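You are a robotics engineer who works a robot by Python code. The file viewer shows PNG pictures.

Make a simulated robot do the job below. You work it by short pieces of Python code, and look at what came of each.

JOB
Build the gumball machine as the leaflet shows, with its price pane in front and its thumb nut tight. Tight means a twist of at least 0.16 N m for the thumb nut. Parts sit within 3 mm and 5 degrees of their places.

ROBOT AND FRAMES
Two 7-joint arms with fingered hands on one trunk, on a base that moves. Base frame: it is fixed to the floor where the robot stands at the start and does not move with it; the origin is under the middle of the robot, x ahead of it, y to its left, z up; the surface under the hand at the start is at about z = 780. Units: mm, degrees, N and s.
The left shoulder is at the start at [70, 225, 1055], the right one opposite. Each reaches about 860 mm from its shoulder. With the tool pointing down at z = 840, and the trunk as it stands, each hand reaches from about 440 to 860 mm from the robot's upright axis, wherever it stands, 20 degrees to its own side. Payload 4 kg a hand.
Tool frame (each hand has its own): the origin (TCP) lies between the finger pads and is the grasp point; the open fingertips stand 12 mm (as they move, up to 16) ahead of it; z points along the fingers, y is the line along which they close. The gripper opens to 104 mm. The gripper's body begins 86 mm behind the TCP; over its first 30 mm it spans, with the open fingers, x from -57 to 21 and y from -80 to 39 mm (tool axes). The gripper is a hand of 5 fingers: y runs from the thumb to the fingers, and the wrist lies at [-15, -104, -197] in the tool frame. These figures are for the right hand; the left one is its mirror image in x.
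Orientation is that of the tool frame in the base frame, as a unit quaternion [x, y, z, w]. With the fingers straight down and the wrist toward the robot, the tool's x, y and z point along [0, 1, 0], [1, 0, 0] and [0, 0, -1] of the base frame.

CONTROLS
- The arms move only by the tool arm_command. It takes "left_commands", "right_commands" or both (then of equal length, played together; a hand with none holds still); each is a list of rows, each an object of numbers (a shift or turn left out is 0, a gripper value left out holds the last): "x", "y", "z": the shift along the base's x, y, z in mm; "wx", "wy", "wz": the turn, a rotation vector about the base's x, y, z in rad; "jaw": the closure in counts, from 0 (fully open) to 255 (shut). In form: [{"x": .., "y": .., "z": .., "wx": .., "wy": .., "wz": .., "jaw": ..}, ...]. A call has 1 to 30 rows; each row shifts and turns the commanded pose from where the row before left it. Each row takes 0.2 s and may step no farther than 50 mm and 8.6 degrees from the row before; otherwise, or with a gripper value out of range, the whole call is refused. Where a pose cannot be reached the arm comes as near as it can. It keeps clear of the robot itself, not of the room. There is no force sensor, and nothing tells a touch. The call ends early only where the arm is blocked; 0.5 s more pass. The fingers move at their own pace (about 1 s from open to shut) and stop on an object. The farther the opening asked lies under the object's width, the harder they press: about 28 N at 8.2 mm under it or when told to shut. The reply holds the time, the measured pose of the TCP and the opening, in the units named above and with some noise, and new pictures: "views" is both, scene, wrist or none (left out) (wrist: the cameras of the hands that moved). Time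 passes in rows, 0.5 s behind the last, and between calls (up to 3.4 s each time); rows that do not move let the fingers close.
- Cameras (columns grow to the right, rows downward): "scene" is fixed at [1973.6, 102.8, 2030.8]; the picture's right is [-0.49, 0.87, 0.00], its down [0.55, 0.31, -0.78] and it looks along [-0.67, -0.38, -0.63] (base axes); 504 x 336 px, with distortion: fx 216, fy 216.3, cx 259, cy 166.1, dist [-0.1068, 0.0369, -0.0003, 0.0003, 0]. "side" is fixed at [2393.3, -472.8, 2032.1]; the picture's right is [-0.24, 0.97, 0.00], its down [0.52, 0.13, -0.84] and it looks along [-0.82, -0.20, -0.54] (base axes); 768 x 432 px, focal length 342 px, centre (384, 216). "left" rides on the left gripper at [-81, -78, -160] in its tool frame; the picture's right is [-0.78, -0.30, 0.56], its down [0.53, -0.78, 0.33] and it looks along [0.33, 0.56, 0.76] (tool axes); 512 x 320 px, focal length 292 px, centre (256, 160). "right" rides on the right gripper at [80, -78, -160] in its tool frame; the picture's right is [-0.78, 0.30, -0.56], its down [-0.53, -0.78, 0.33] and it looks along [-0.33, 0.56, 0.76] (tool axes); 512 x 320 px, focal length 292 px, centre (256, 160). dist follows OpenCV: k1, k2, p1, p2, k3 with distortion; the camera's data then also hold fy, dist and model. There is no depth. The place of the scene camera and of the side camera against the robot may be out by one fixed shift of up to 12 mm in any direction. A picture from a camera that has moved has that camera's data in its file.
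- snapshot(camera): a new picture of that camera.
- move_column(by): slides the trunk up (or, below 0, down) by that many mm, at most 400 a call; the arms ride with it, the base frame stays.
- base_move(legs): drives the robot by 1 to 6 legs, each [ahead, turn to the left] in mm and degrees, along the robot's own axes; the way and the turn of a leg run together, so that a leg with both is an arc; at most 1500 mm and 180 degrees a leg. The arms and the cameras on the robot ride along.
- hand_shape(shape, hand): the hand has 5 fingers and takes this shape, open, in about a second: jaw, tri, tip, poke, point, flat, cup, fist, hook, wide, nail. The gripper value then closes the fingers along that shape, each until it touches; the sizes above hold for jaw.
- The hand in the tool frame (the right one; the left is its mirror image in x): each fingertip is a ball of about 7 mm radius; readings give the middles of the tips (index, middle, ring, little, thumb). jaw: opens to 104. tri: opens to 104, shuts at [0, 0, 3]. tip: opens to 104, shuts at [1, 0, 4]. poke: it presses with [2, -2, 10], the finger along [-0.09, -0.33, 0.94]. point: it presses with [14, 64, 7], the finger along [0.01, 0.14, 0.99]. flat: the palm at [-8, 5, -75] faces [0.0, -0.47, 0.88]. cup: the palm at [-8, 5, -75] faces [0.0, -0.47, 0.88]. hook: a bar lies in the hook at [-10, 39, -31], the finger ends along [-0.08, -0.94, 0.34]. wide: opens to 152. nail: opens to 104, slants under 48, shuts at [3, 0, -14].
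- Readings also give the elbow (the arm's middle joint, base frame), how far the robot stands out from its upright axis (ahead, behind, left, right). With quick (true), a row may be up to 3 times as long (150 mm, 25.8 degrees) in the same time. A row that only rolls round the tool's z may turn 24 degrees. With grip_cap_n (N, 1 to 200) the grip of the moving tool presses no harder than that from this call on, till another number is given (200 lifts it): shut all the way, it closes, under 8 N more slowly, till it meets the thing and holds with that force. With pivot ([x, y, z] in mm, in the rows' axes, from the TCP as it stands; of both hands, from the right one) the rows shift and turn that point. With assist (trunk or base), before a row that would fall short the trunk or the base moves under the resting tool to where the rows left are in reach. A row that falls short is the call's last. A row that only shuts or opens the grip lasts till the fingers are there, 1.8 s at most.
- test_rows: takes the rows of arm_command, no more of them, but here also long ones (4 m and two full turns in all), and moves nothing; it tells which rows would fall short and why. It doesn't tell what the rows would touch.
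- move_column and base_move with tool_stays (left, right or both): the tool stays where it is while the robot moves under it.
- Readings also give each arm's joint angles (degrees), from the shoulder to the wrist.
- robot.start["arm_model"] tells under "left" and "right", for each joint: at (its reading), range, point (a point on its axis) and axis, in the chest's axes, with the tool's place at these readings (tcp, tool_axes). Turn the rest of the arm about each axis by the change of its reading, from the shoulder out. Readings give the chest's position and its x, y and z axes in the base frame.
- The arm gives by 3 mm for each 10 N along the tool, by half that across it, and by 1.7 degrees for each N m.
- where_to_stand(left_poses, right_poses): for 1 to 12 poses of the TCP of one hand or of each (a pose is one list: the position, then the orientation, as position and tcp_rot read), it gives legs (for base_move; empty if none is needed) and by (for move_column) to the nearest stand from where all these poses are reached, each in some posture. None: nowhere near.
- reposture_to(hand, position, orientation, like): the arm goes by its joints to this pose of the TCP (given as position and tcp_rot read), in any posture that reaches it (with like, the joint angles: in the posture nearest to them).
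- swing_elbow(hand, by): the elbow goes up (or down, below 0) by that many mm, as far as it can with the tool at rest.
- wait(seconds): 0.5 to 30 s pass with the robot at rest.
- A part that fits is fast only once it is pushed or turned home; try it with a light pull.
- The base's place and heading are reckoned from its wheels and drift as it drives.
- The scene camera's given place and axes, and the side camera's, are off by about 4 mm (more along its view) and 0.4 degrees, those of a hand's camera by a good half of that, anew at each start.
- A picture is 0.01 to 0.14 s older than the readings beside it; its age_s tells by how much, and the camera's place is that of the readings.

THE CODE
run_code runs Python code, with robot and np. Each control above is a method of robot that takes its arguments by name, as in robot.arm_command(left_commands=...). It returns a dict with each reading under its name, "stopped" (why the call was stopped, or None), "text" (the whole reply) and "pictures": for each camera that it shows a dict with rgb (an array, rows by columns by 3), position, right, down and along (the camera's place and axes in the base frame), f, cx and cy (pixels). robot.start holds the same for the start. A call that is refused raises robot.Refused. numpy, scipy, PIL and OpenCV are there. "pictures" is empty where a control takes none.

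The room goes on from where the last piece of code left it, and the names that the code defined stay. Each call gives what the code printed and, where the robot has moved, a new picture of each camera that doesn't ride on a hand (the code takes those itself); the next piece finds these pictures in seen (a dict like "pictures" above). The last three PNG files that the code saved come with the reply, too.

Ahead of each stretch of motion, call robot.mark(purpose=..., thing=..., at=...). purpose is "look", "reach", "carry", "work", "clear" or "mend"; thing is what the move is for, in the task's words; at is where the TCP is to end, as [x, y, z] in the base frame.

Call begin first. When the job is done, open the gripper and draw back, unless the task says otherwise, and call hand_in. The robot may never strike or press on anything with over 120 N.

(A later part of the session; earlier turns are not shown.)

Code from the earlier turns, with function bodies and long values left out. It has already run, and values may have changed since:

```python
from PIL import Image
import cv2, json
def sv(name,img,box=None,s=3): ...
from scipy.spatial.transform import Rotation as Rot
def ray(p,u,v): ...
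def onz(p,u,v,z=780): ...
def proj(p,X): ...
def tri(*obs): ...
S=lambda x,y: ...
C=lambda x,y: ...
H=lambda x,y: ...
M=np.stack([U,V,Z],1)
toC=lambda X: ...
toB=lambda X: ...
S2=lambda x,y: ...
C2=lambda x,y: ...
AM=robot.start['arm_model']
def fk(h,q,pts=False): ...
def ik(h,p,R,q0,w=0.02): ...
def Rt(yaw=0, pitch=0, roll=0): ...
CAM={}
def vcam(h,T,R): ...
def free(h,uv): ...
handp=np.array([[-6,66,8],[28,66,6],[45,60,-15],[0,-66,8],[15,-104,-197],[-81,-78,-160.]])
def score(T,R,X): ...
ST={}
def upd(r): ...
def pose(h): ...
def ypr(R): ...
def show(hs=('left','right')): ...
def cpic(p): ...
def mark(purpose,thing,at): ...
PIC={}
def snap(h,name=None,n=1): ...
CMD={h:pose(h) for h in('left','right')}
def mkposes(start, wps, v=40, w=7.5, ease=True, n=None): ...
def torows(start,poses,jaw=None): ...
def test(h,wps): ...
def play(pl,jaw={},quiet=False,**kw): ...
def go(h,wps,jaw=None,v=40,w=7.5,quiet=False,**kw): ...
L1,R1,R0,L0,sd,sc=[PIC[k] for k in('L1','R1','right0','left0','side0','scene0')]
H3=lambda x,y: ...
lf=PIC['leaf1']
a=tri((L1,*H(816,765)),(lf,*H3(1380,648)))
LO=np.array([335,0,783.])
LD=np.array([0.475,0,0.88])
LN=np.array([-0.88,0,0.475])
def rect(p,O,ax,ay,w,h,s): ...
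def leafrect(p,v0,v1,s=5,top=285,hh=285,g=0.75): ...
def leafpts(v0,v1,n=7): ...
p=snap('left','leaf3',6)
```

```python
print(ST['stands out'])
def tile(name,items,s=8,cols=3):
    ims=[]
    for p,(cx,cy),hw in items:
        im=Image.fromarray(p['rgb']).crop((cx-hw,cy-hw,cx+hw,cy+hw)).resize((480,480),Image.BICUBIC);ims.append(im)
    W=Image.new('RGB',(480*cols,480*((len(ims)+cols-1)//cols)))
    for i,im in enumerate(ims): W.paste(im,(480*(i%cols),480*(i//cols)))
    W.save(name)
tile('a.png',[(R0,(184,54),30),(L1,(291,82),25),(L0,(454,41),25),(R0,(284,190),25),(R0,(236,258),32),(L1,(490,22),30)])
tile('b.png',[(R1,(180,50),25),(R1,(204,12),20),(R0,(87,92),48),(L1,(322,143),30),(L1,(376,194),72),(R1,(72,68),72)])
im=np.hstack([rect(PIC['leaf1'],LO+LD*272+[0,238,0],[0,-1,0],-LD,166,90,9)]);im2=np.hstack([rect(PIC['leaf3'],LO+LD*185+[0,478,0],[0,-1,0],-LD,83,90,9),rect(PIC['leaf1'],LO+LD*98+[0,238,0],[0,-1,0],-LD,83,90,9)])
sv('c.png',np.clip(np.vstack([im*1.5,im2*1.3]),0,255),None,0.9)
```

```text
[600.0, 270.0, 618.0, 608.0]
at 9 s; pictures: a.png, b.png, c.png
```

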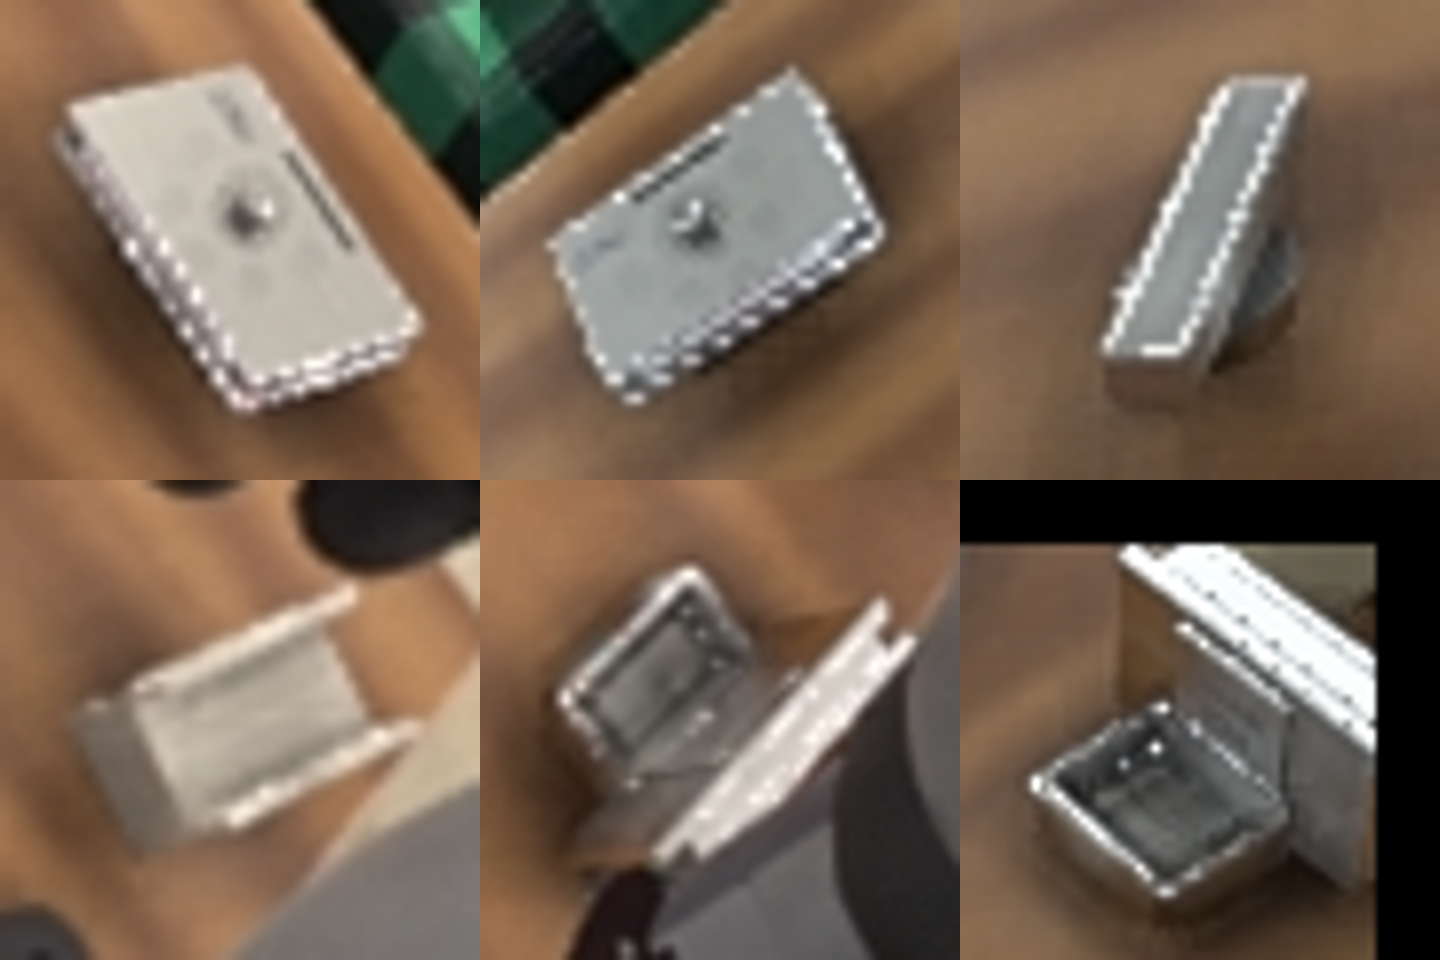

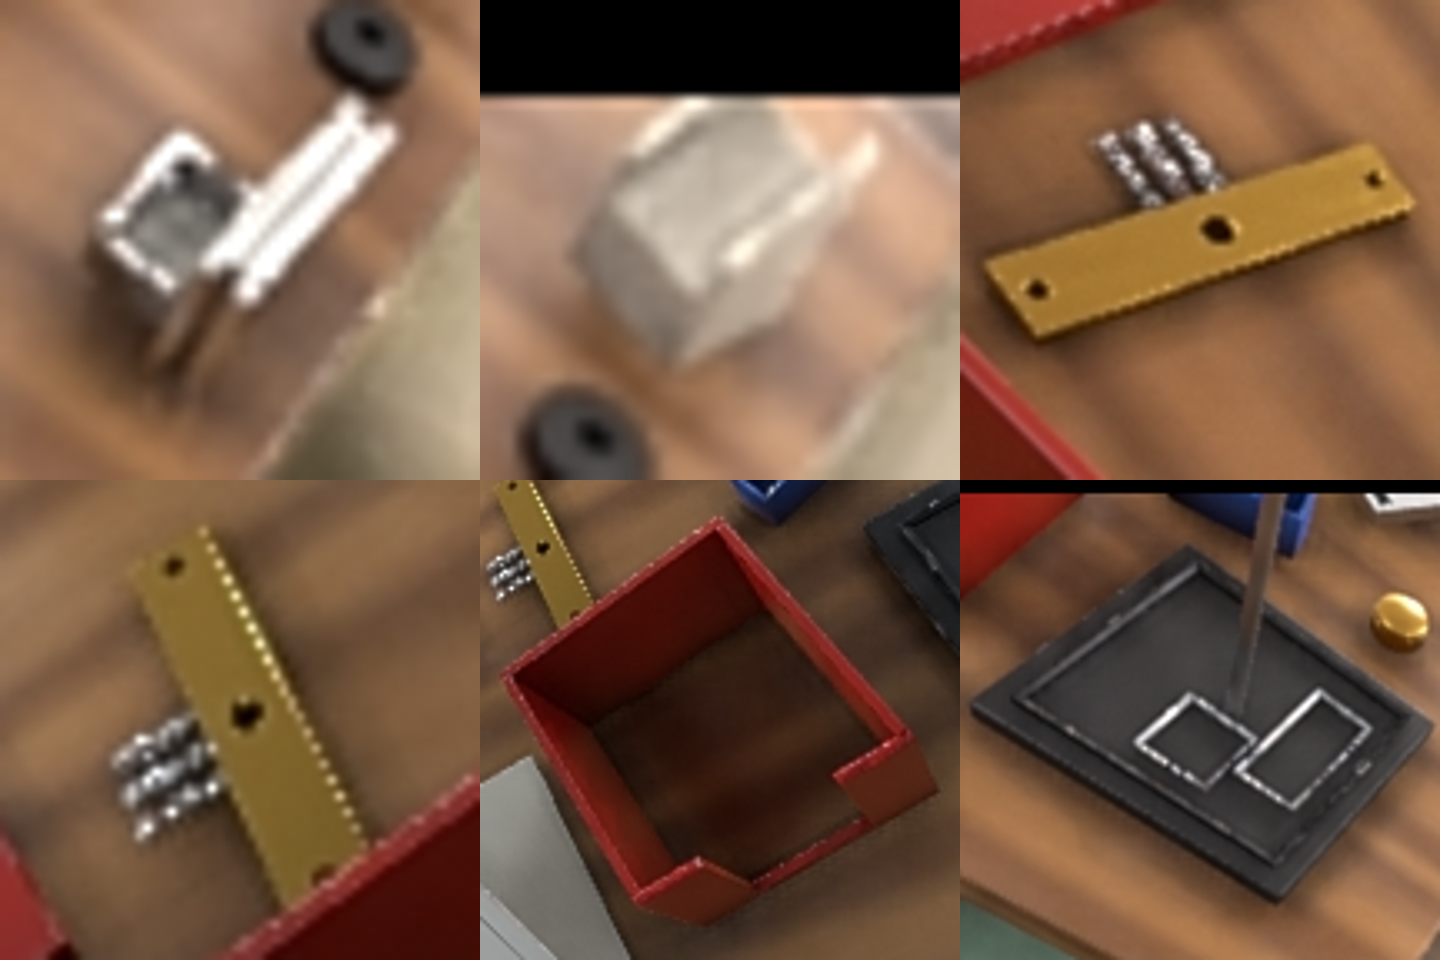

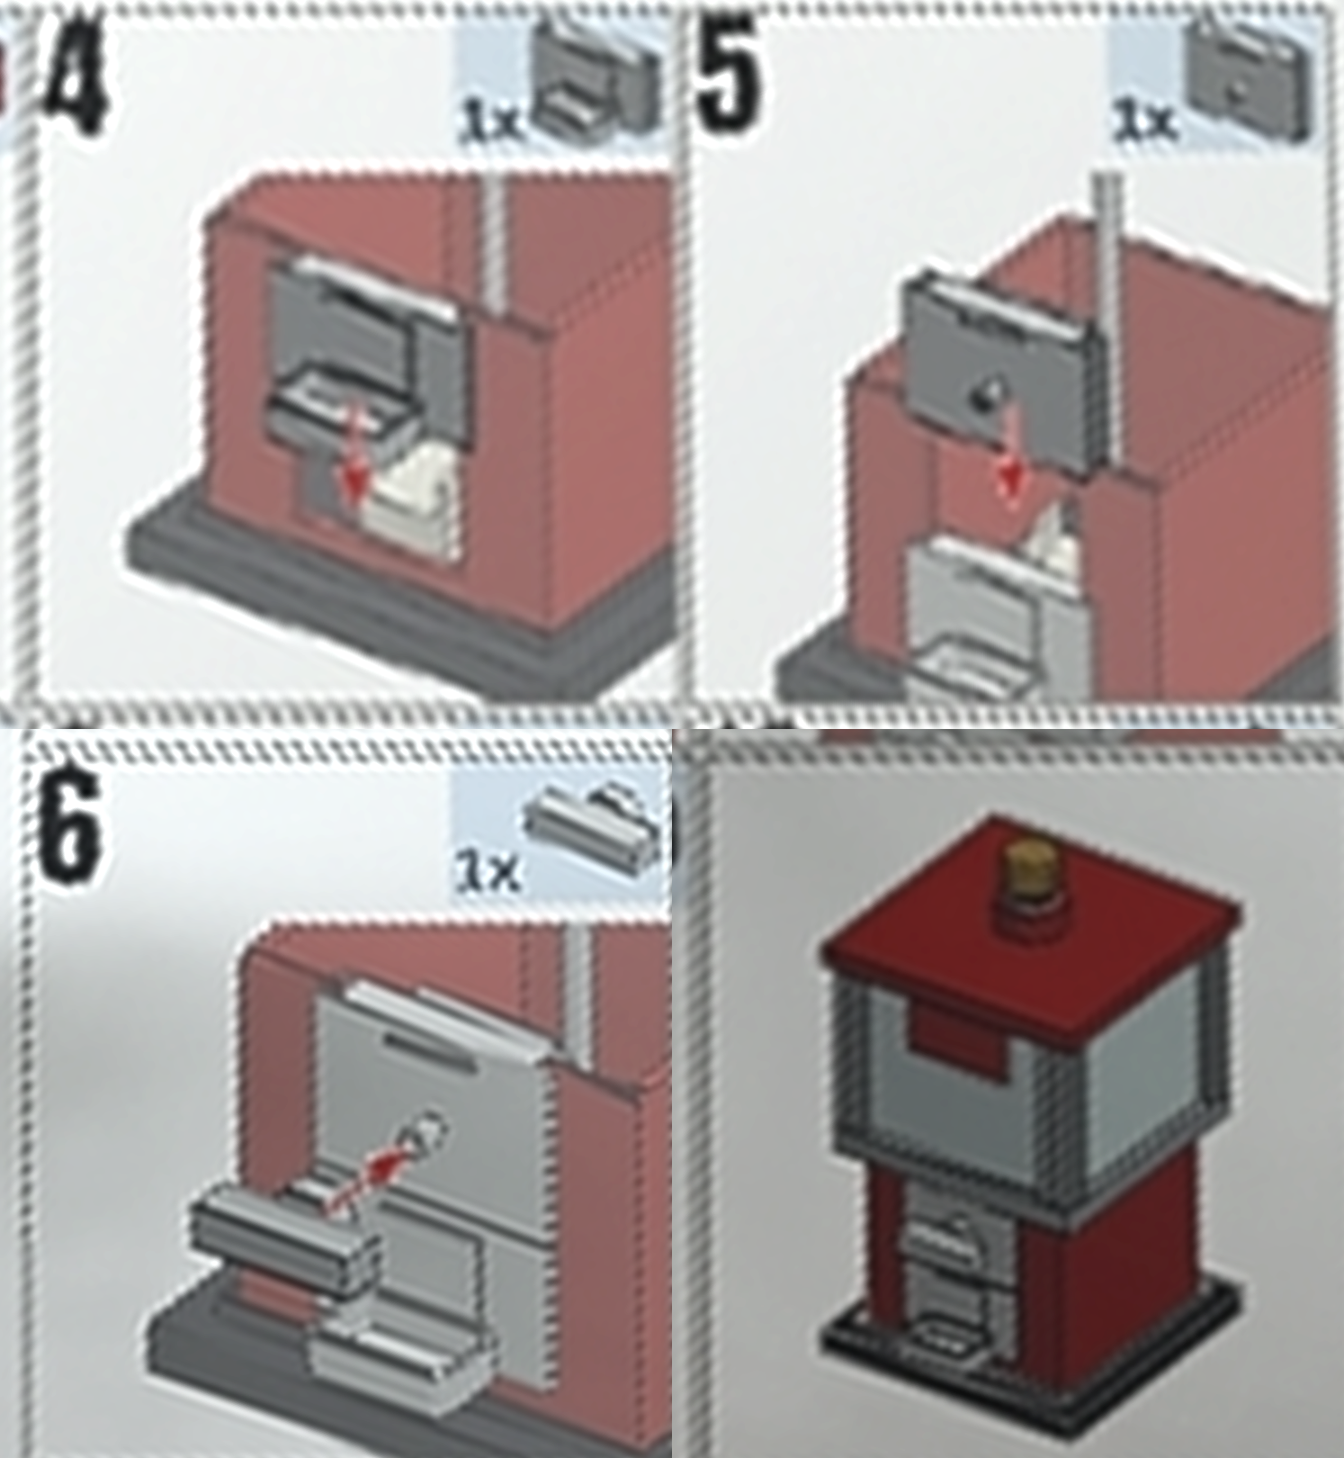

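```python
def TT(c,hw):  # tile pixel -> picture pixel
    return lambda x,y:(c[0]-hw+(x%480+.5)*2*hw/480-.5,c[1]-hw+(y%480+.5)*2*hw/480-.5)
def poly_(p,pts,z,name=''):
    X=np.array([onz(p,*q,z) for q in pts]);d=np.roll(X,-1,0)-X
    print(name,'z',z,'c',X.mean(0)[:2],'sides',np.linalg.norm(d,axis=1),'ang',np.degrees(np.arctan2(d[:,1],d[:,0])),X[:,:2].round(1).tolist());return X
f=TT((184,54),30);poly_(R0,[f(70,105),f(245,66),f(424,322),f(243,385)],793,'coin R0')
f=TT((291,82),25);poly_(L1,[f(548,245),f(794,68),f(885,222),f(630,385)],793,'coin L1')
f=TT((454,41),25);poly_(L0,[f(1226,78),f(1305,78),f(1187,352),f(1103,352)],802,'crank L0')
f=TT((284,190),25);poly_(R0,[f(130,690),f(357,590),f(420,728),f(220,825)],820,'ramp')
f=TT((236,258),32);poly_(R0,[f(652,862),f(882,598),f(918,636),f(690,880)],830,'door top R0')
f=TT((180,50),25);poly_(R1,[f(200,265),f(357,100),f(400,132),f(247,302)],830,'door top R1')
f=TT((87,92),48);poly_(R0,[f(986,260),f(1370,143),f(1415,203),f(1036,335)],790,'bar')
f=TT((376,194),72);poly_(L1,[f(502,678),f(718,518),f(910,735),f(635,900)],890,'body top');poly_(L1,[f(697,857),f(835,775)],890,'slot')
print(onz(L1,*f(937,793),780),onz(L1,*f(705,925),780))
f=TT((72,68),72);poly_(R1,[f(972,708),f(1190,546),f(1435,725),f(1280,892)],792,'base');poly_(R1,[f(1137,742),f(1192,694),f(1256,740),f(1205,787)],795,'pocket1');poly_(R1,[f(1237,768),f(1320,690),f(1370,730),f(1290,808)],795,'pocket2')
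poly_(R1,[f(1015,697),f(1195,565),f(1400,725),f(1275,860)],796,'rim');print('rod',onz(R1,*f(1236,705),792))
poly_(R0,[H(406,256),H(592,258),H(641,438),H(456,470)],795,'deck R0');poly_(L1,[H(829,234),H(830,93),H(1014,31),H(1028,189)],795,'deck L1')
poly_(R0,[H(259,427),H(296,391),H(396,463),H(363,502)],812,'blue R0');poly_(L1,[H(947,299),H(1020,229),H(1052,246),H(976,317)],812,'blue L1')
poly_(L0,[H(922,288),H(1232,174),H(998,541)],792,'lid')
print('nut',onz(R0,*H(439,596),798),onz(L1,*H(1152,194),798),onz(R1,*H(330,93),798),'washer',onz(R0,*H(655,542),787),onz(L1,*H(1127,8),787),onz(R1,*H(482,72),787))
```

```text
coin R0 z 793 c [822.5   2.9] sides [52.2 74.8 58.1 75.4] ang [ -4.6 -93.5 175.8  82. ] [[800.3, 42.4], [852.3, 38.2], [847.8, -36.5], [789.8, -32.3]]
coin L1 z 793 c [826.5 -11.1] sides [76.3 60.9 73.2 57.8] ang [-93.5 178.6  83.9   1.8] [[858.5, 27.0], [853.8, -49.1], [792.9, -47.6], [800.7, 25.2]]
crank L0 z 802 c [826.  113.3] sides [10.  45.7 10.6 46.4] ang [-121.1  150.1   63.   -30.6] [[848.5, 106.0], [843.3, 97.4], [803.7, 120.1], [808.5, 129.6]]
ramp z 820 c [ 794.2 -321.2] sides [66.8 30.6 60.  30.8] ang [ -18.3 -108.1  161.2   84.6] [[765.7, -295.8], [829.0, -316.7], [819.5, -345.8], [762.8, -326.5]]
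door top R0 z 830 c [ 628.8 -339.1] sides [74.2 11.6 72.   8.8] ang [ -2.1 -84.9 175.2 112.8] [[590.6, -332.8], [664.8, -335.5], [665.8, -347.0], [594.0, -341.0]]
door top R1 z 830 c [ 623.1 -341.1] sides [74.3 11.8 75.2 12.3] ang [ -3.8 -87.1 176.6  88.2] [[586.0, -332.6], [660.1, -337.6], [660.7, -349.4], [585.6, -344.9]]
bar z 790 c [628.6   1.7] sides [115.5  23.4 117.2  24.1] ang [ -3.7 -92.3 176.6  83.6] [[571.9, 17.3], [687.1, 9.9], [686.2, -13.6], [569.2, -6.7]]
body top z 890 c [466.5 -37.5] sides [122.8 121.8 123.5 119.2] ang [ -84.5 -175.4   94.3    4.3] [[520.6, 28.3], [532.4, -93.9], [411.1, -103.8], [401.8, 19.4]]
slot z 890 c [408.2 -42.5] sides [62. 62.] ang [-86.  94.] [[406.1, -11.6], [410.4, -73.4]]
[ 409.1 -104.7  780. ] [400.5  19.  780. ]
base z 792 c [ 450.6 -218.3] sides [158.4 157.1 153.5 153.9] ang [ -0.9 -91.6 178.   90.2] [[372.3, -139.4], [530.7, -141.8], [526.3, -298.8], [372.9, -293.3]]
pocket1 z 795 c [ 423.2 -216.3] sides [42.9 37.3 41.9 36.5] ang [ -0.9 -93.6 178.1  87.9] [[402.6, -197.6], [445.6, -198.3], [443.2, -235.5], [401.3, -234.1]]
pocket2 z 795 c [ 457.2 -256. ] sides [74.7 33.7 74.6 32.2] ang [ -1.7 -96.  177.2  84. ] [[421.6, -238.5], [496.2, -240.7], [492.7, -274.2], [418.2, -270.5]]
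rim z 796 c [ 449.8 -217. ] sides [131.  132.7 122.2 133.5] ang [ -1.7 -94.6 178.8  89.2] [[387.4, -148.6], [518.4, -152.4], [507.7, -284.7], [385.6, -282.1]]
rod [ 457.2 -215.6  792. ]
deck R0 z 795 c [ 742.3 -164. ] sides [151.8 151.1 148.4 149.7] ang [ -26.7 -119.   152.8   62.3] [[710.1, -63.8], [845.8, -131.9], [772.6, -264.0], [640.5, -196.3]]
deck L1 z 795 c [ 749.4 -174.9] sides [151.9 153.3 151.7 151.6] ang [ -27.5 -119.3  151.8   60.8] [[719.2, -73.3], [854.0, -143.5], [779.1, -277.2], [645.3, -205.6]]
blue R0 z 812 c [ 583.5 -142.4] sides [28.1 66.6 29.4 66.4] ang [  13.1  -74.5 -167.3  104.3] [[561.3, -113.5], [588.6, -107.1], [606.4, -171.3], [577.7, -177.8]]
blue L1 z 812 c [ 589.6 -151.5] sides [67.3 26.2 66.8 25.8] ang [ -76.3 -163.5  103.4   17.7] [[594.1, -115.0], [610.0, -180.4], [584.9, -187.9], [569.5, -122.8]]
lid z 792 c [701.3 183.8] sides [158.7 224.8 160.7] ang [-84.1 141.5   6.4] [[749.1, 242.4], [765.4, 84.5], [589.4, 224.4]]
nut [ 581.3 -246.9  798. ] [ 585.6 -255.6  798. ] [ 576.1 -244.6  798. ] washer [ 729.6 -328.   787. ] [ 736.5 -339.8  787. ] [ 728.6 -325.7  787. ]
at 9 s; pictures: none, as the robot has not moved
```

```python
def bp(T,R): return [*map(float,toB(T)),*map(float,Rot.from_matrix(M@R).as_quat())]
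for u in (800,900,1000,1100,1200):
    try:
        r=robot.where_to_stand(right_poses=[bp([u,-200,800],Rt(0))],left_poses=[bp([u,100,800],Rt(0))]);print(u,r['text'][:400])
    except Exception as e: print(u,e)
sv('a.png',seen['side']['rgb'],(430,80,660,260),5)
```

```text
800 legs: [[375.0, 0.0]]
by: 0.0
900 legs: [[0.0, 8.1], [530.3, 0.0], [0.0, -8.1]]
by: 100.0
1000 legs: [[0.0, -32.5], [977.9, 0.0], [0.0, 62.5]]
by: -100.0
1100 legs: None
by: None
1200 legs: None
by: None
at 9 s; pictures: scene, side, a.png
```

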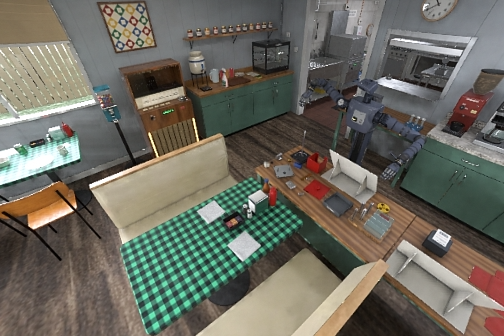

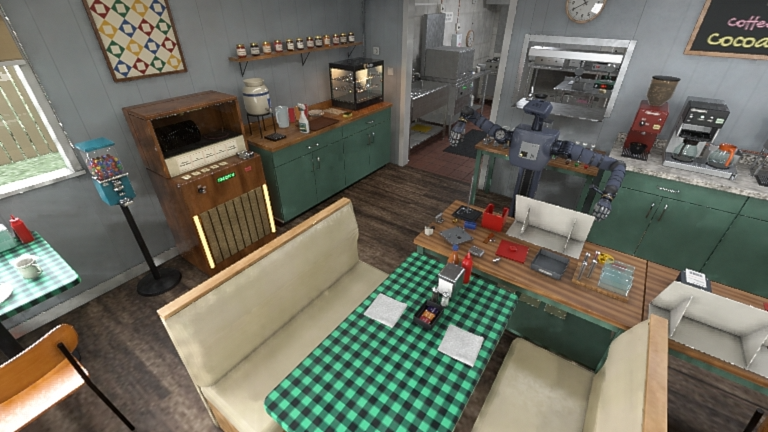

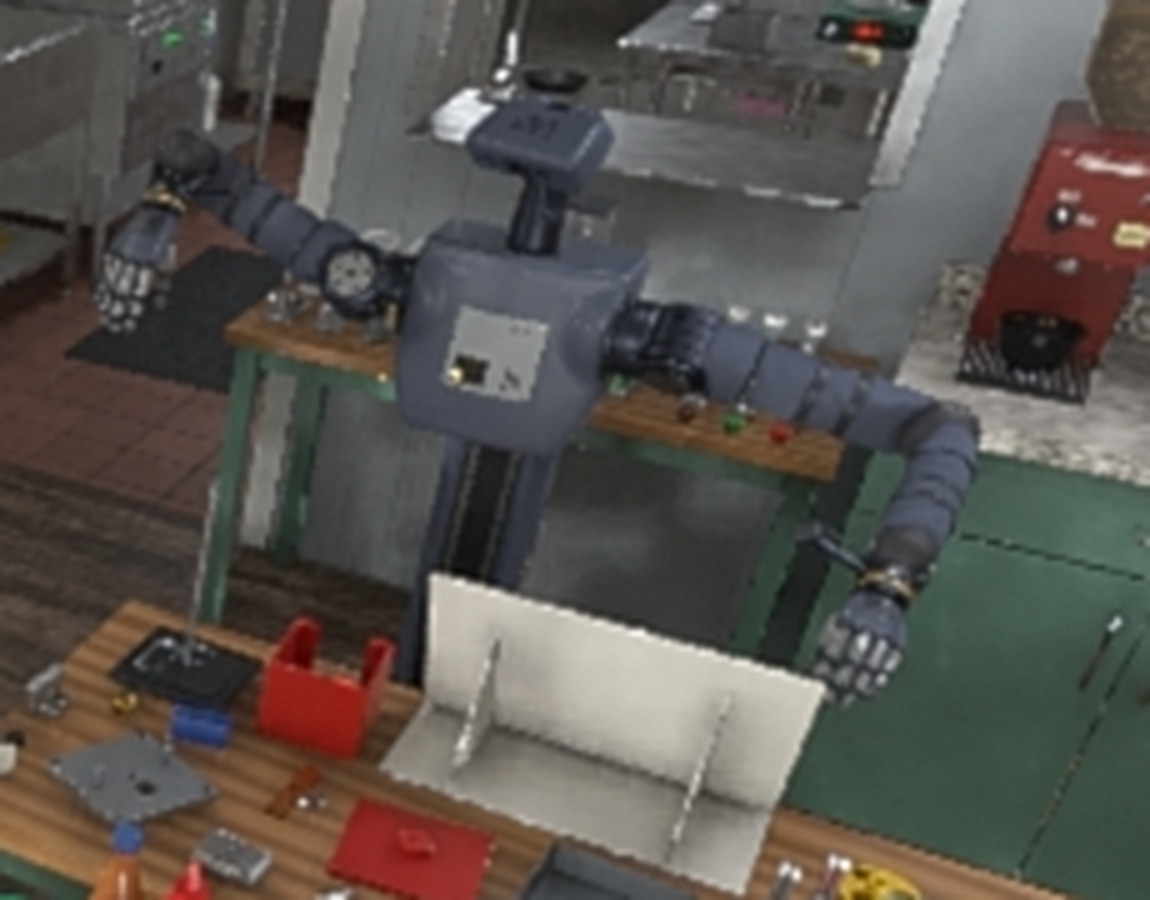

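```python
def axes0(h):
    m=AM[h];R=np.eye(3);out=[]
    for i in range(7):
        a=np.array(m['axis'][i]);a=a/np.linalg.norm(a);out.append(R@a)
        R=R@Rot.from_rotvec(a*np.radians(-m['at'][i])).as_matrix()
    return np.array(out)
for h in('left','right'):
    print(np.round(axes0(h),3).tolist());T,R,ps=fk(h,np.zeros(7),True);print(T,np.round(R.T,3).tolist(),ps[[1,3,5]])
```

```text
[[0.0, -1.0, 0.0], [1.0, 0.0, 0.0], [-0.0, 0.0, 1.0], [-0.0, -1.0, 0.0], [-0.0, 0.0, 1.0], [-0.0, -1.0, 0.0], [-0.0, 0.0, 1.0]]
[  34.6  210.  -860.3] [[-0.0, 1.0, -0.0], [0.799, -0.0, -0.602], [-0.602, -0.0, -0.799]] [[  69.7  225.2    0.1]
 [  89.8  225.2 -330. ]
 [  69.9  225.1 -640. ]]
[[0.0, -1.0, 0.0], [-1.0, -0.0, -0.0], [0.0, -0.0, -1.0], [0.0, -1.0, 0.0], [0.0, -0.0, -1.0], [0.0, -1.0, 0.0], [0.0, -0.0, -1.0]]
[  34.7 -209.9 -860.2] [[-0.0, 1.0, -0.0], [0.799, -0.0, -0.602], [-0.602, -0.0, -0.799]] [[  69.8 -224.8    0.1]
 [  89.9 -224.9 -329.9]
 [  70.  -224.9 -639.9]]
at 9 s; pictures: none, as the robot has not moved
```

```python
import warnings;warnings.filterwarnings('ignore')
RT0=np.array([[0,1,0],[0.799,0,-0.602],[-0.602,0,-0.799]]).T;RT0=Rot.from_matrix(RT0).as_matrix()
def aik(h,T,R,stand,n=72):
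    # stand=(u,v,heading,chest z); returns joint sets, margins, elbows (work frame)
    s=1 if h=='left' else -1;Rb=Rot.from_euler('z',stand[2],degrees=True).as_matrix();o=np.array([stand[0],stand[1],stand[3]])
    Tb=Rb.T@(np.asarray(T,float)-o);Rr=Rb.T@R
    W=Tb+Rr@np.array([15*s,-104.4,-197.2]);Sh=np.array([70,225*s,0.]);d=W-Sh;D=np.linalg.norm(d)
    a=np.array([20,0,-330.]);b=np.array([-20,0,-310.]);la,lb=np.linalg.norm(a),np.linalg.norm(b)
    c=(D*D-la*la-lb*lb)/(2*la*lb)
    if abs(c)>1: return None,D
    q4=np.arccos(c)+np.arctan(20/330)+np.arctan(20/310)
    R4=Rot.from_rotvec([0,-q4,0]);w0=a+R4.apply(b)
    Ra=Rot.align_vectors([d],[w0])[0];Rs=Rot.from_rotvec(np.outer(np.linspace(0,2*np.pi,n,endpoint=False),d/D))*Ra
    e=Rs.as_euler('YXZ',degrees=True);wrap=lambda x:(x+180)%360-180
    e2=np.c_[wrap(e[:,0]+180),wrap(180-e[:,1]),wrap(e[:,2]+180)]
    w=((Rs*R4).inv()*Rot.from_matrix(Rr@RT0.T)).as_euler('ZYZ',degrees=True);w2=np.c_[wrap(w[:,0]+180),-w[:,1],wrap(w[:,2]+180)]
    Q=np.vstack([np.c_[-E[:,0],s*E[:,1],s*E[:,2],np.full(n,np.degrees(q4)),s*Wq[:,0],-Wq[:,1],s*Wq[:,2]] for E in(e,e2) for Wq in(w,w2)])
    El=np.tile((Rs.apply(a)+Sh)@Rb.T+o,(4,1));rg=np.array(AM[h]['range']);mg=np.minimum(Q-rg[:,0],rg[:,1]-Q).min(1)
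    return (Q,mg,El),D
def best(h,T,R,stand,neg=True):
    r,D=aik(h,T,R,stand)
    if r is None: return -99,None,D,None
    Q,mg,El=r;m=np.where(Q[:,5]<10,mg,-90) if neg else mg;i=m.argmax();return m[i],Q[i],D,El[i]
def stand(): c=toC(ST['chest position']);return (c[0],c[1],ST['robot x, y, heading'][2]+22,c[2])
for h in('left','right'):
    (Q,mg,El),D=aik(h,*pose(h),stand(),720);i=np.abs(Q-ST[h+'_joint angles']).max(1).argmin();print(Q[i],ST[h+'_joint angles'],El[i],toC(ST[h+'_elbow']))
def Rf(yaw,tilt=0,pitch=0): return Rt(yaw,pitch,0)@Rot.from_euler('y',tilt,degrees=True).as_matrix()  # tilt>0: fingers swing toward tool +x
KP=[('box pick','right',(585,-145,803),Rf(104)),('box place','right',(457,-256,815),Rf(0)),
('ramp pick A','right',(790,-321,803),Rf(72,-35)),('ramp place A','right',(423,-216,815),Rf(90,-35)),
('ramp pick B','right',(790,-321,803),Rf(-108,20)),('ramp place B','right',(423,-216,815),Rf(-90,20)),
('body pick','right',(455,-38,865),Rf(94,-45)),('body top','right',(440,-217,1190),Rf(90,-45)),('body place','right',(440,-217,880),Rf(90,-45)),
('door pick','right',(623,-340,820),Rf(-93)),('door place','right',(393,-217,890),Rf(0)),
('coin pick','right',(830,0,790),Rf(86)),('coin place','right',(393,-217,930),Rf(90,-90)),
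('coin pickB','right',(830,0,790),Rf(-94)),('coin placeB','right',(393,-217,930),Rf(-90,90)),
('coin pickL','left',(830,0,790),Rf(-94)),('coin placeL','left',(393,-217,930),Rf(-90,90)),
('coin pickL0','left',(822,0,790),Rf(-4)),
('crank pick','right',(826,113,800),Rf(-30,45)),('crank place','right',(375,-217,875),Rf(-90,45)),
('crank pickL','left',(826,113,800),Rf(-30)),('crank pickR','right',(826,113,800),Rf(60)),('crank placeR','right',(375,-217,875),Rf(0,0,90)),
('obsL','left',(420,-20,950),Rf(-60,0,20))]
def table(KP,us=(-200,-100,0,50,100,150,200),v=-42,hd=0,zs=(955,1055,1155,1255,1355,1440)):
    for nm,h,T,R in KP:
        o=[]
        for u in us:
            ms=[best(h,T,R,(u,v,hd,z))[0] for z in zs];ok=[z for z,m in zip(zs,ms) if m>4]
            o.append('%4d-%4d(%2d)'%(min(ok),max(ok),max(ms)) if ok else '      -      ')
        print('%-13s'%nm,*o)
table(KP)
```

```text
[-46.1  78.1  37.7  99.9  85.4 -14.4   7.5] [-45.8, 77.6, 37.8, 99.9, 85.4, -14.8, 7.2] [-179.4  509.  1104.3] [-178.2  507.1 1102. ]
[ 31.4 111.7  -5.1 115.6 105.4 -71.3  23.3] [29.6, 111.5, -3.3, 115.3, 105.4, -71.4, 23.6] [-195.4 -573.7 1267.7] [-197.6 -572.8 1269.4]
box pick            -             -        955-1255(45)  955-1355(50)  955-1440(57)  955-1440(55)  955-1440(59)
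box place      955-1355(58)  955-1440(62)  955-1440(62) 1155-1440(55) 1255-1440(49) 1255-1440(45) 1355-1440(42)
ramp pick A         -             -        955-1155(44)  955-1255(65)  955-1355(70)  955-1355(70)  955-1440(63)
ramp place A   955-1355(64)  955-1440(63)  955-1440(65) 1155-1440(59) 1255-1440(54) 1255-1440(50) 1255-1440(48)
ramp pick B         -             -             -        955-1055(23)  955-1255(20)  955-1255(22)  955-1355(28)
ramp place B   955-1355(26) 1155-1440(25) 1055-1440(27)  955-1440(28) 1155-1440(28) 1255-1440(27) 1255-1440(26)
body pick      955-1440(52)  955-1440(49)  955-1440(48) 1155-1440(51) 1255-1440(51) 1255-1440(47) 1255-1440(44)
body top       955-1440(54)  955-1440(45)  955-1440(33)  955-1155(30)  955-1055(28)  955-1055(27)  955-1055(26)
body place     955-1440(59)  955-1440(63)  955-1440(53) 1255-1440(47) 1255-1440(42) 1355-1440(39) 1355-1440(37)
door pick           -             -        955-1355(31)  955-1355(32)  955-1440(36)  955-1440(29)  955-1440(28)
door place     955-1440(58)  955-1440(52)  955-1440(37) 1355-1440(32) 1355-1440(28) 1355-1440(25) 1355-1440(23)
coin pick           -             -             -             -             -        955- 955(14)  955-1155(32)
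coin place     955-1440(54) 1155-1440(51) 1255-1440(51) 1255-1440(49) 1255-1440(46) 1255-1440(43) 1255-1440(39)
coin pickB          -             -             -             -             -             -             -      
coin placeB    955-1440(27)  955-1440(28) 1155-1440(27) 1155-1440(28) 1155-1440(27) 1255-1440(26) 1255-1440(25)
coin pickL          -             -             -             -             -        955-1055(16)  955-1155(40)
coin placeL    955-1355(29)  955-1440(28)  955-1440(29)  955-1440(29) 1055-1440(28) 1055-1440(28)  955-1440(29)
coin pickL0         -             -             -        955-1055(25)  955-1255(35)  955-1355(42)  955-1355(46)
crank pick          -             -             -        955-1055(11)  955-1155(19)  955-1255(24)  955-1255(26)
crank place   1055-1440(25)  955-1440(27) 1155-1440(26) 1255-1440(23) 1255-1440(20) 1255-1440(13) 1255-1440(12)
crank pickL         -             -             -        955-1055(31)  955-1255(51)  955-1355(59)  955-1355(58)
crank pickR         -             -             -             -             -        955-1055( 8)  955-1155(20)
crank placeR   955-1255(39)  955-1355(42) 1055-1355(34) 1055-1355(31) 1055-1355(28) 1055-1355(22) 1055-1255(16)
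obsL           955-1440(56)  955-1440(56)  955-1440(44)  955-1440(37) 1355-1440(31) 1355-1440(26) 1355-1440(23)
at 9 s; pictures: none, as the robot has not moved
```

```python
Rp=Rt(-45,10,0);print(best('left',(270,110,1230),Rp,stand()))
test('left',[((300,400,1080),Rt(-8,24,-10)),((270,110,1230),Rp)])
mark('clear','leaflet',[270,110,1230])
go('left',[((300,400,1080),Rt(-8,24,-10)),((270,110,1230),Rp)],v=48)
snap('left','L2',4);show()
mark('reach','coin box',[585,-145,803])
def resync():
    for h in('left','right'): CMD[h]=pose(h)
def drive(legs,**kw):
    old={h:pose(h) for h in CMD};r=upd(robot.base_move(legs=legs,**kw));resync();show();return r
drive([[240,0]])
snap('left','L3',4);snap('right','R3',4)
sv('a.png',PIC['L2']['rgb'],None,2);sv('left.png',PIC['L3']['rgb'],None,2);sv('right.png',PIC['R3']['rgb'],None,2)
```

```text
(np.float64(38.37534729114819), array([112.1,  53.8, -70.6, 105.6, 103.5, -75.3,  14.5]), np.float64(419.0032027989776), array([  42.5,  438.7, 1239.9]))
every row is in reach
left fingertips at the last pose, as now bent (base frame): [[309.0, -55.0, 1237.0], [325.0, -49.0, 1236.0], [341.0, -43.0, 1240.0], [352.0, -31.0, 1258.0], [269.0, 54.0, 1218.0]]
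left at [ 270.6  107.6 1230. ] ypr [-45.   10.    0.3] err [ 0.6 -2.4  0. ] [ 0.2 -0.2  0.1] w 103.5 q [-36, 127, 68, 106, 121, -57, 7] rows 12 t 11.9
left [ 270.6  107.6 1230. ] ypr [-45.   10.    0.3] w 103.5 q [-36.0, 126.6, 67.7, 105.8, 120.6, -56.7, 6.7] elb [ -18.   436.1 1322.6]
right [ 188.7 -461.2 1163.1] ypr [-0.3 -0.   0. ] w 103.6 q [29.8, 111.4, -3.7, 115.5, 105.2, -71.3, 23.7] elb [-194.5 -573.6 1268.3]
t 11.9 chest [-220.9  -41.6 1155.8] head 0.0 stopped None
left [ 515.9  101.8 1230. ] ypr [-45.5  10.1  -0. ] w 103.5 q [-35.9, 126.5, 67.7, 105.9, 120.6, -56.6, 6.7] elb [ 229.5  430.9 1320.7]
right [ 429.  -465.3 1164.7] ypr [-0.9 -0.   0. ] w 103.6 q [29.8, 111.4, -3.6, 115.5, 105.2, -71.3, 23.7] elb [  43.4 -576.2 1269.4]
t 14.2 chest [  22.3  -43.5 1155.9] head -0.8 stopped None
at 14 s; pictures: scene, side, a.png, left.png, right.png
```

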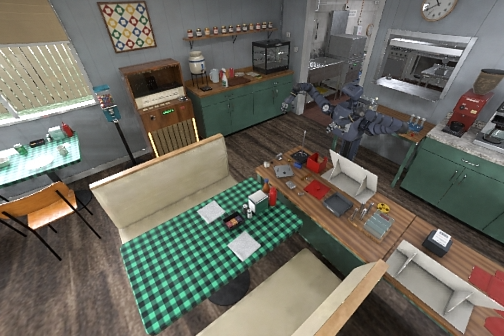

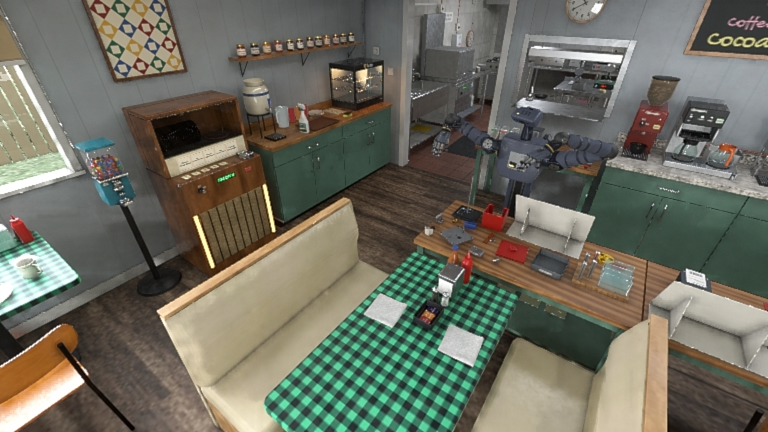

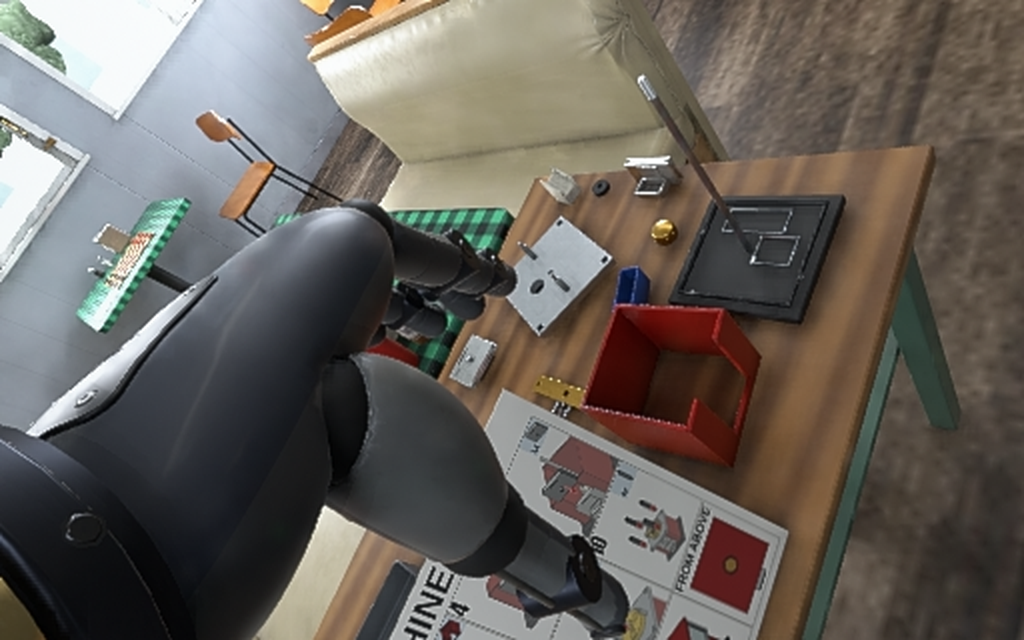

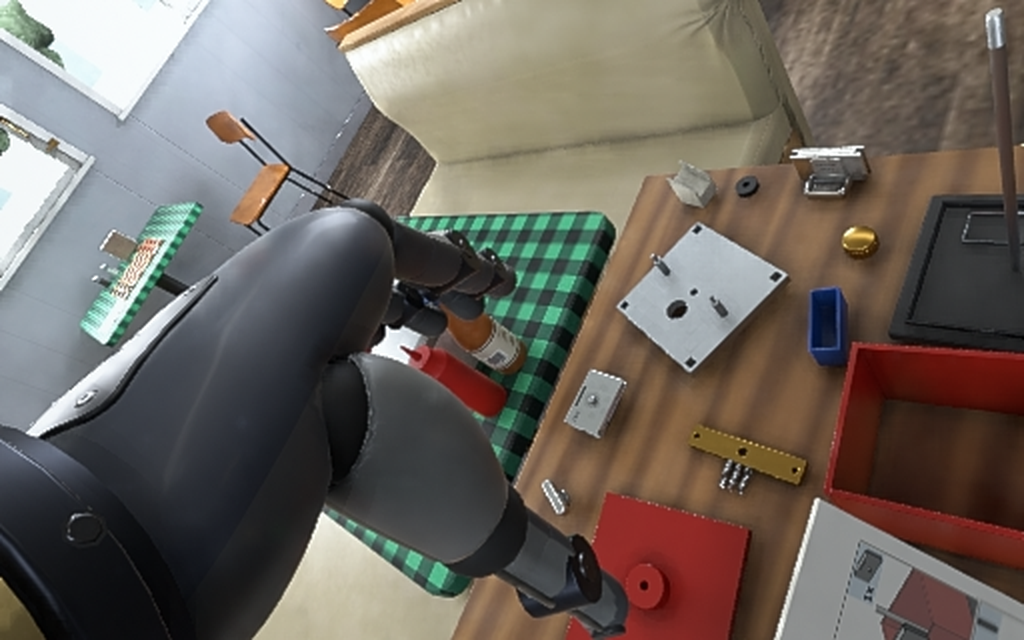

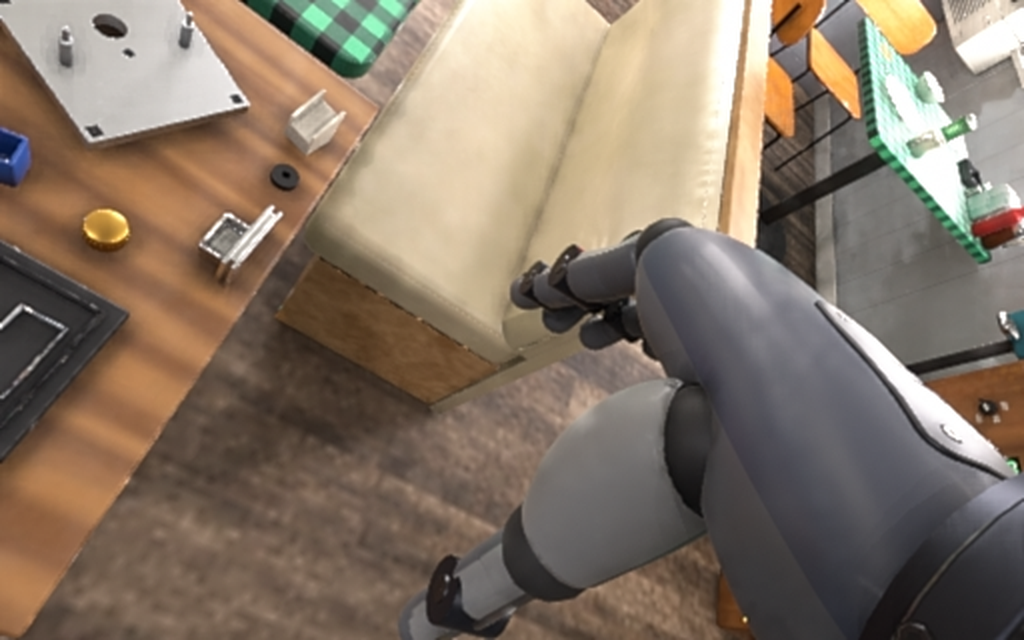

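```python
np.set_printoptions(precision=2,suppress=True,linewidth=170)
for h in('left','right'):
    ps=[robot.snapshot(camera=h)['pictures'][h] for i in range(6)]
    print(h,np.array([p['position'] for p in ps]),np.array([p['along'] for p in ps])*1000,[p['age_s'] for p in ps])
    print(np.std([p['rgb'].astype(float) for p in ps],0).mean())
for k,p in PIC.items():
    if 'T' in p:
        A=p['R'].T@np.stack([p['right'],p['down'],p['along']],1);print(k,p['R'].T@(p['position']-p['T']),np.degrees(Rot.from_matrix(A@CAM[p['hand']][1].T).as_rotvec()))
```

```text
left [[ 401.4  -33.6 1373.2]
 [ 401.4  -33.6 1373.2]
 [ 401.4  -33.6 1373.2]
 [ 401.4  -33.6 1373.2]
 [ 401.4  -33.6 1373.2]
 [ 401.4  -33.6 1373.2]] [[ 569.1 -501.5 -651.6]
 [ 569.1 -501.5 -651.6]
 [ 569.1 -501.5 -651.6]
 [ 569.1 -501.5 -651.6]
 [ 569.1 -501.5 -651.6]
 [ 569.1 -501.5 -651.6]] [0.036, 0.036, 0.036, 0.036, 0.036, 0.036]
4.542112894871272
right [[ 183.1 -488.  1323.6]
 [ 183.1 -488.  1323.6]
 [ 183.1 -488.  1323.6]
 [ 183.1 -488.  1323.6]
 [ 183.1 -488.  1323.6]
 [ 183.1 -488.  1323.6]] [[ 382.9 -522.2 -762. ]
 [ 382.9 -522.2 -762. ]
 [ 382.9 -522.2 -762. ]
 [ 382.9 -522.2 -762. ]
 [ 382.9 -522.2 -762. ]
 [ 382.9 -522.2 -762. ]] [0.038, 0.038, 0.038, 0.038, 0.038, 0.038]
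2.7533598901115455
L1 [ -81.79  -77.46 -159.9 ] [ 0.12 -0.06  0.06]
R1 [  80.6   -77.02 -160.65] [-0.12 -0.14 -0.06]
leaf1 [ -80.34  -77.36 -161.56] [ 0.12 -0.02  0.08]
leaf2 [ -82.67  -76.71 -159.19] [0.19 0.13 0.02]
leaf3 [ -81.98  -77.94 -158.79] [ 0.13 -0.01  0.08]
L2 [ -78.87  -78.39 -159.88] [ 0.16 -0.22 -0.04]
L3 [ -81.44  -77.71 -159.21] [-0.01  0.   -0.01]
R3 [  80.17  -77.73 -158.9 ] [-0.09  0.08 -0.09]
at 14 s; pictures: none, as the robot has not moved
```

```python
def segd(p0,p1,q0,q1,n=40):
    a=np.array(p0)+np.linspace(0,1,n)[:,None]*(np.array(p1)-p0);q0=np.array(q0,float);d=np.array(q1)-q0
    t=np.clip((a-q0)@d/(d@d),0,1);return np.linalg.norm(a-(q0+t[:,None]*d),axis=1).min()
ROD=np.array([452,-217.]);RODTOP=1090
def armclear(h,T=None,R=None,El=None):
    if T is None: T,R=pose(h);El=toC(ST[h+'_elbow'])
    s=1 if h=='left' else -1;T=np.array(T,float);W=T+R@[15*s,-104,-197];cam=T+R@[-84*s,-85,-170];rod=([*ROD,780],[*ROD,RODTOP])
    out=dict(cam=segd(cam,W,*rod)-25-4,wrist=segd(W,T+R@[15*s,-40,-115],*rod)-42-4)
    if El is not None:
        out['fore']=segd(W,El,*rod)-50-4
        out['leaf']=min(segd(W,El,(480,60,1045),(480,490,1045)),segd(W,El,(335,60,783),(480,60,1045)))-50
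    return {k:int(v) for k,v in out.items()}
r=upd(robot.hand_shape(shape='tri',hand='right'));print(ST['right_fingertips'],ST['right_gripper_width']);show()
for h in('left','right'): print(robot.snapshot(camera=h)['pictures'][h]['position'])
mark('reach','coin box',[585,-145,803])
go('right',[((520,-345,1010),Rt(45))],v=45)
print(armclear('right'),toC(ST['right_elbow']))
p=snap('right','R4',6);sv('right.png',p['rgb'],None,2.5);snap('left','L4',6)
```

```text
[[9.0, 58.5, 2.1], [-8.6, 58.7, 4.3], [-24.7, -6.9, -52.7], [-36.8, -9.6, -54.5], [0.5, -59.3, 2.0]] 102.0
left [ 516.44  101.88 1228.6 ] ypr [-45.54  10.06  -0.01] w 103.5 q [-35.9, 126.4, 67.7, 105.9, 120.6, -56.6, 6.7] elb [ 229.48  430.94 1320.7 ]
right [ 428.99 -465.71 1163.9 ] ypr [-0.91 -0.    0.  ] w 102.0 q [29.9, 111.4, -3.7, 115.5, 105.1, -71.3, 23.7] elb [  43.41 -576.2  1269.4 ]
t 15.2 chest [  23.14  -43.93 1154.8 ] head -0.8 stopped None
[ 403.2  -32.8 1374. ]
[ 184.7 -489.5 1322.6]
right at [ 521.96 -344.77 1009.1 ] ypr [45.1 -0.   0. ] err [ 1.96  0.23 -0.9 ] [0.  0.  0.1] w 102.0 q [-34, 116, 29, 109, 122, -41, -23] rows 8 t 17.2
{'cam': 135, 'wrist': 132, 'fore': 187, 'leaf': 465} [ 184.74 -560.83 1276.6 ]
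at 17 s; pictures: scene, side, right.png
```

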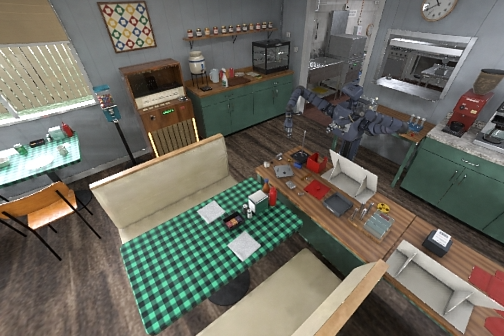

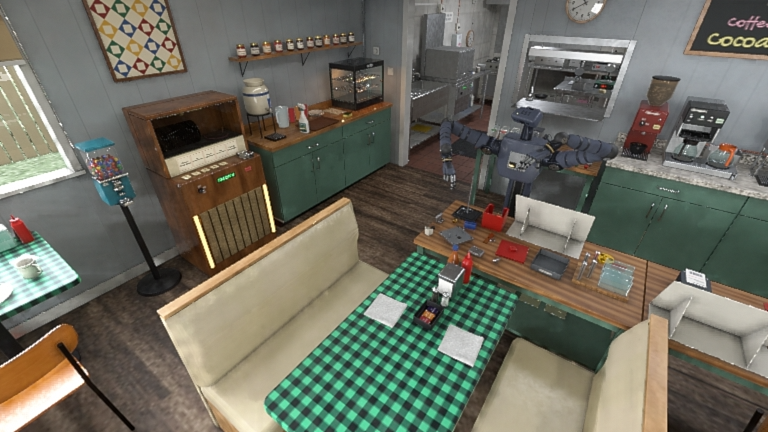

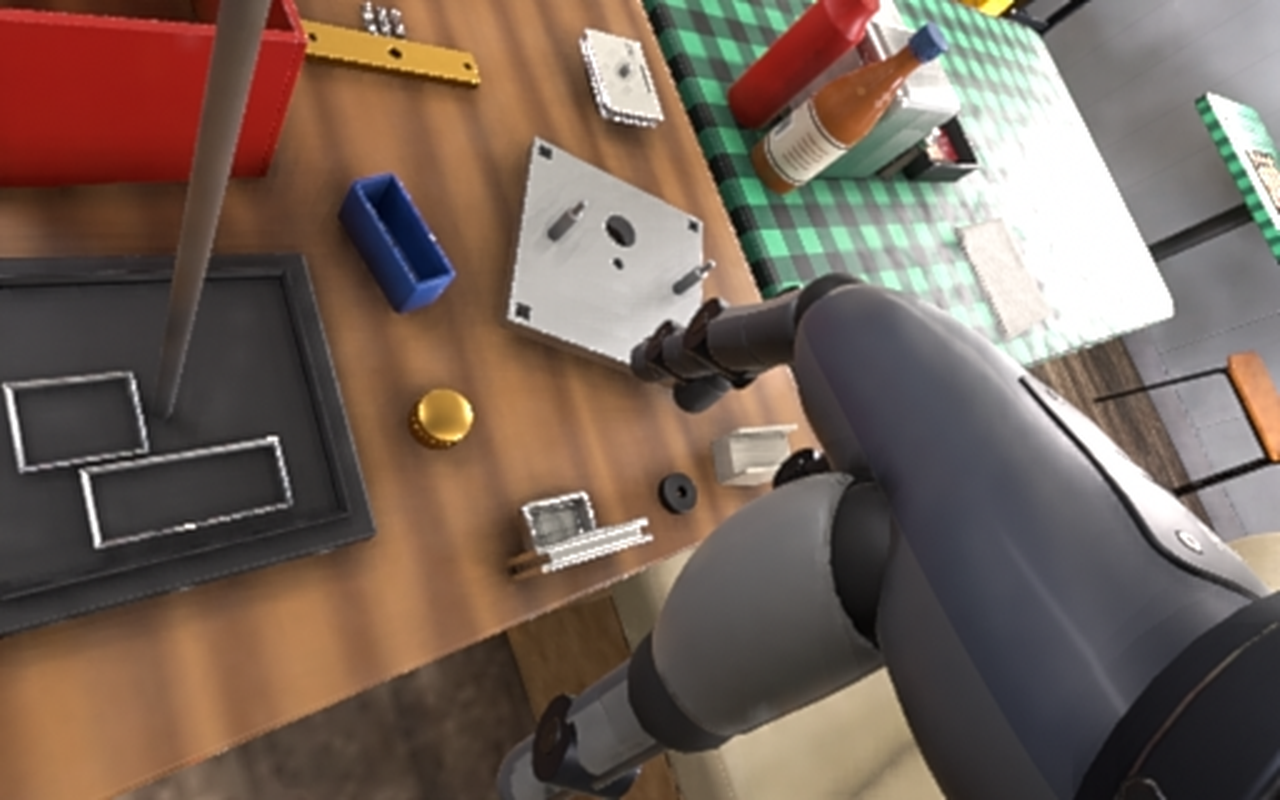

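```python
print(armclear('right',(590,-160,900),Rt(102)),armclear('right',(575,-260,965),Rt(75)))
go('right',[((578,-262,965),Rt(75)),((590,-155,895),Rt(103))],v=45)
print(armclear('right'),toC(ST['right_elbow']))
p=snap('right','R5',6);sv('right.png',p['rgb'],None,2.5);snap('left','L5',6);sv('left.png',PIC['L5']['rgb'],(256,0,512,200),4)
```

```text
{'cam': 56, 'wrist': 116} {'cam': 85, 'wrist': 107}
right at [ 587.38 -205.85  929.6 ] ypr [90.55 -0.23 -0.04] err [ -2.62 -50.85  34.6 ] [ -0.22  -0.07 -12.45] w 102.0 q [-67, 146, 45, 80, 158, -51, -82] rows 9 t 19.1
{'cam': 62, 'wrist': 107, 'fore': 114, 'leaf': 347} [ 353.94 -445.45 1254.2 ]
at 19 s; pictures: scene, side, right.png, left.png
```

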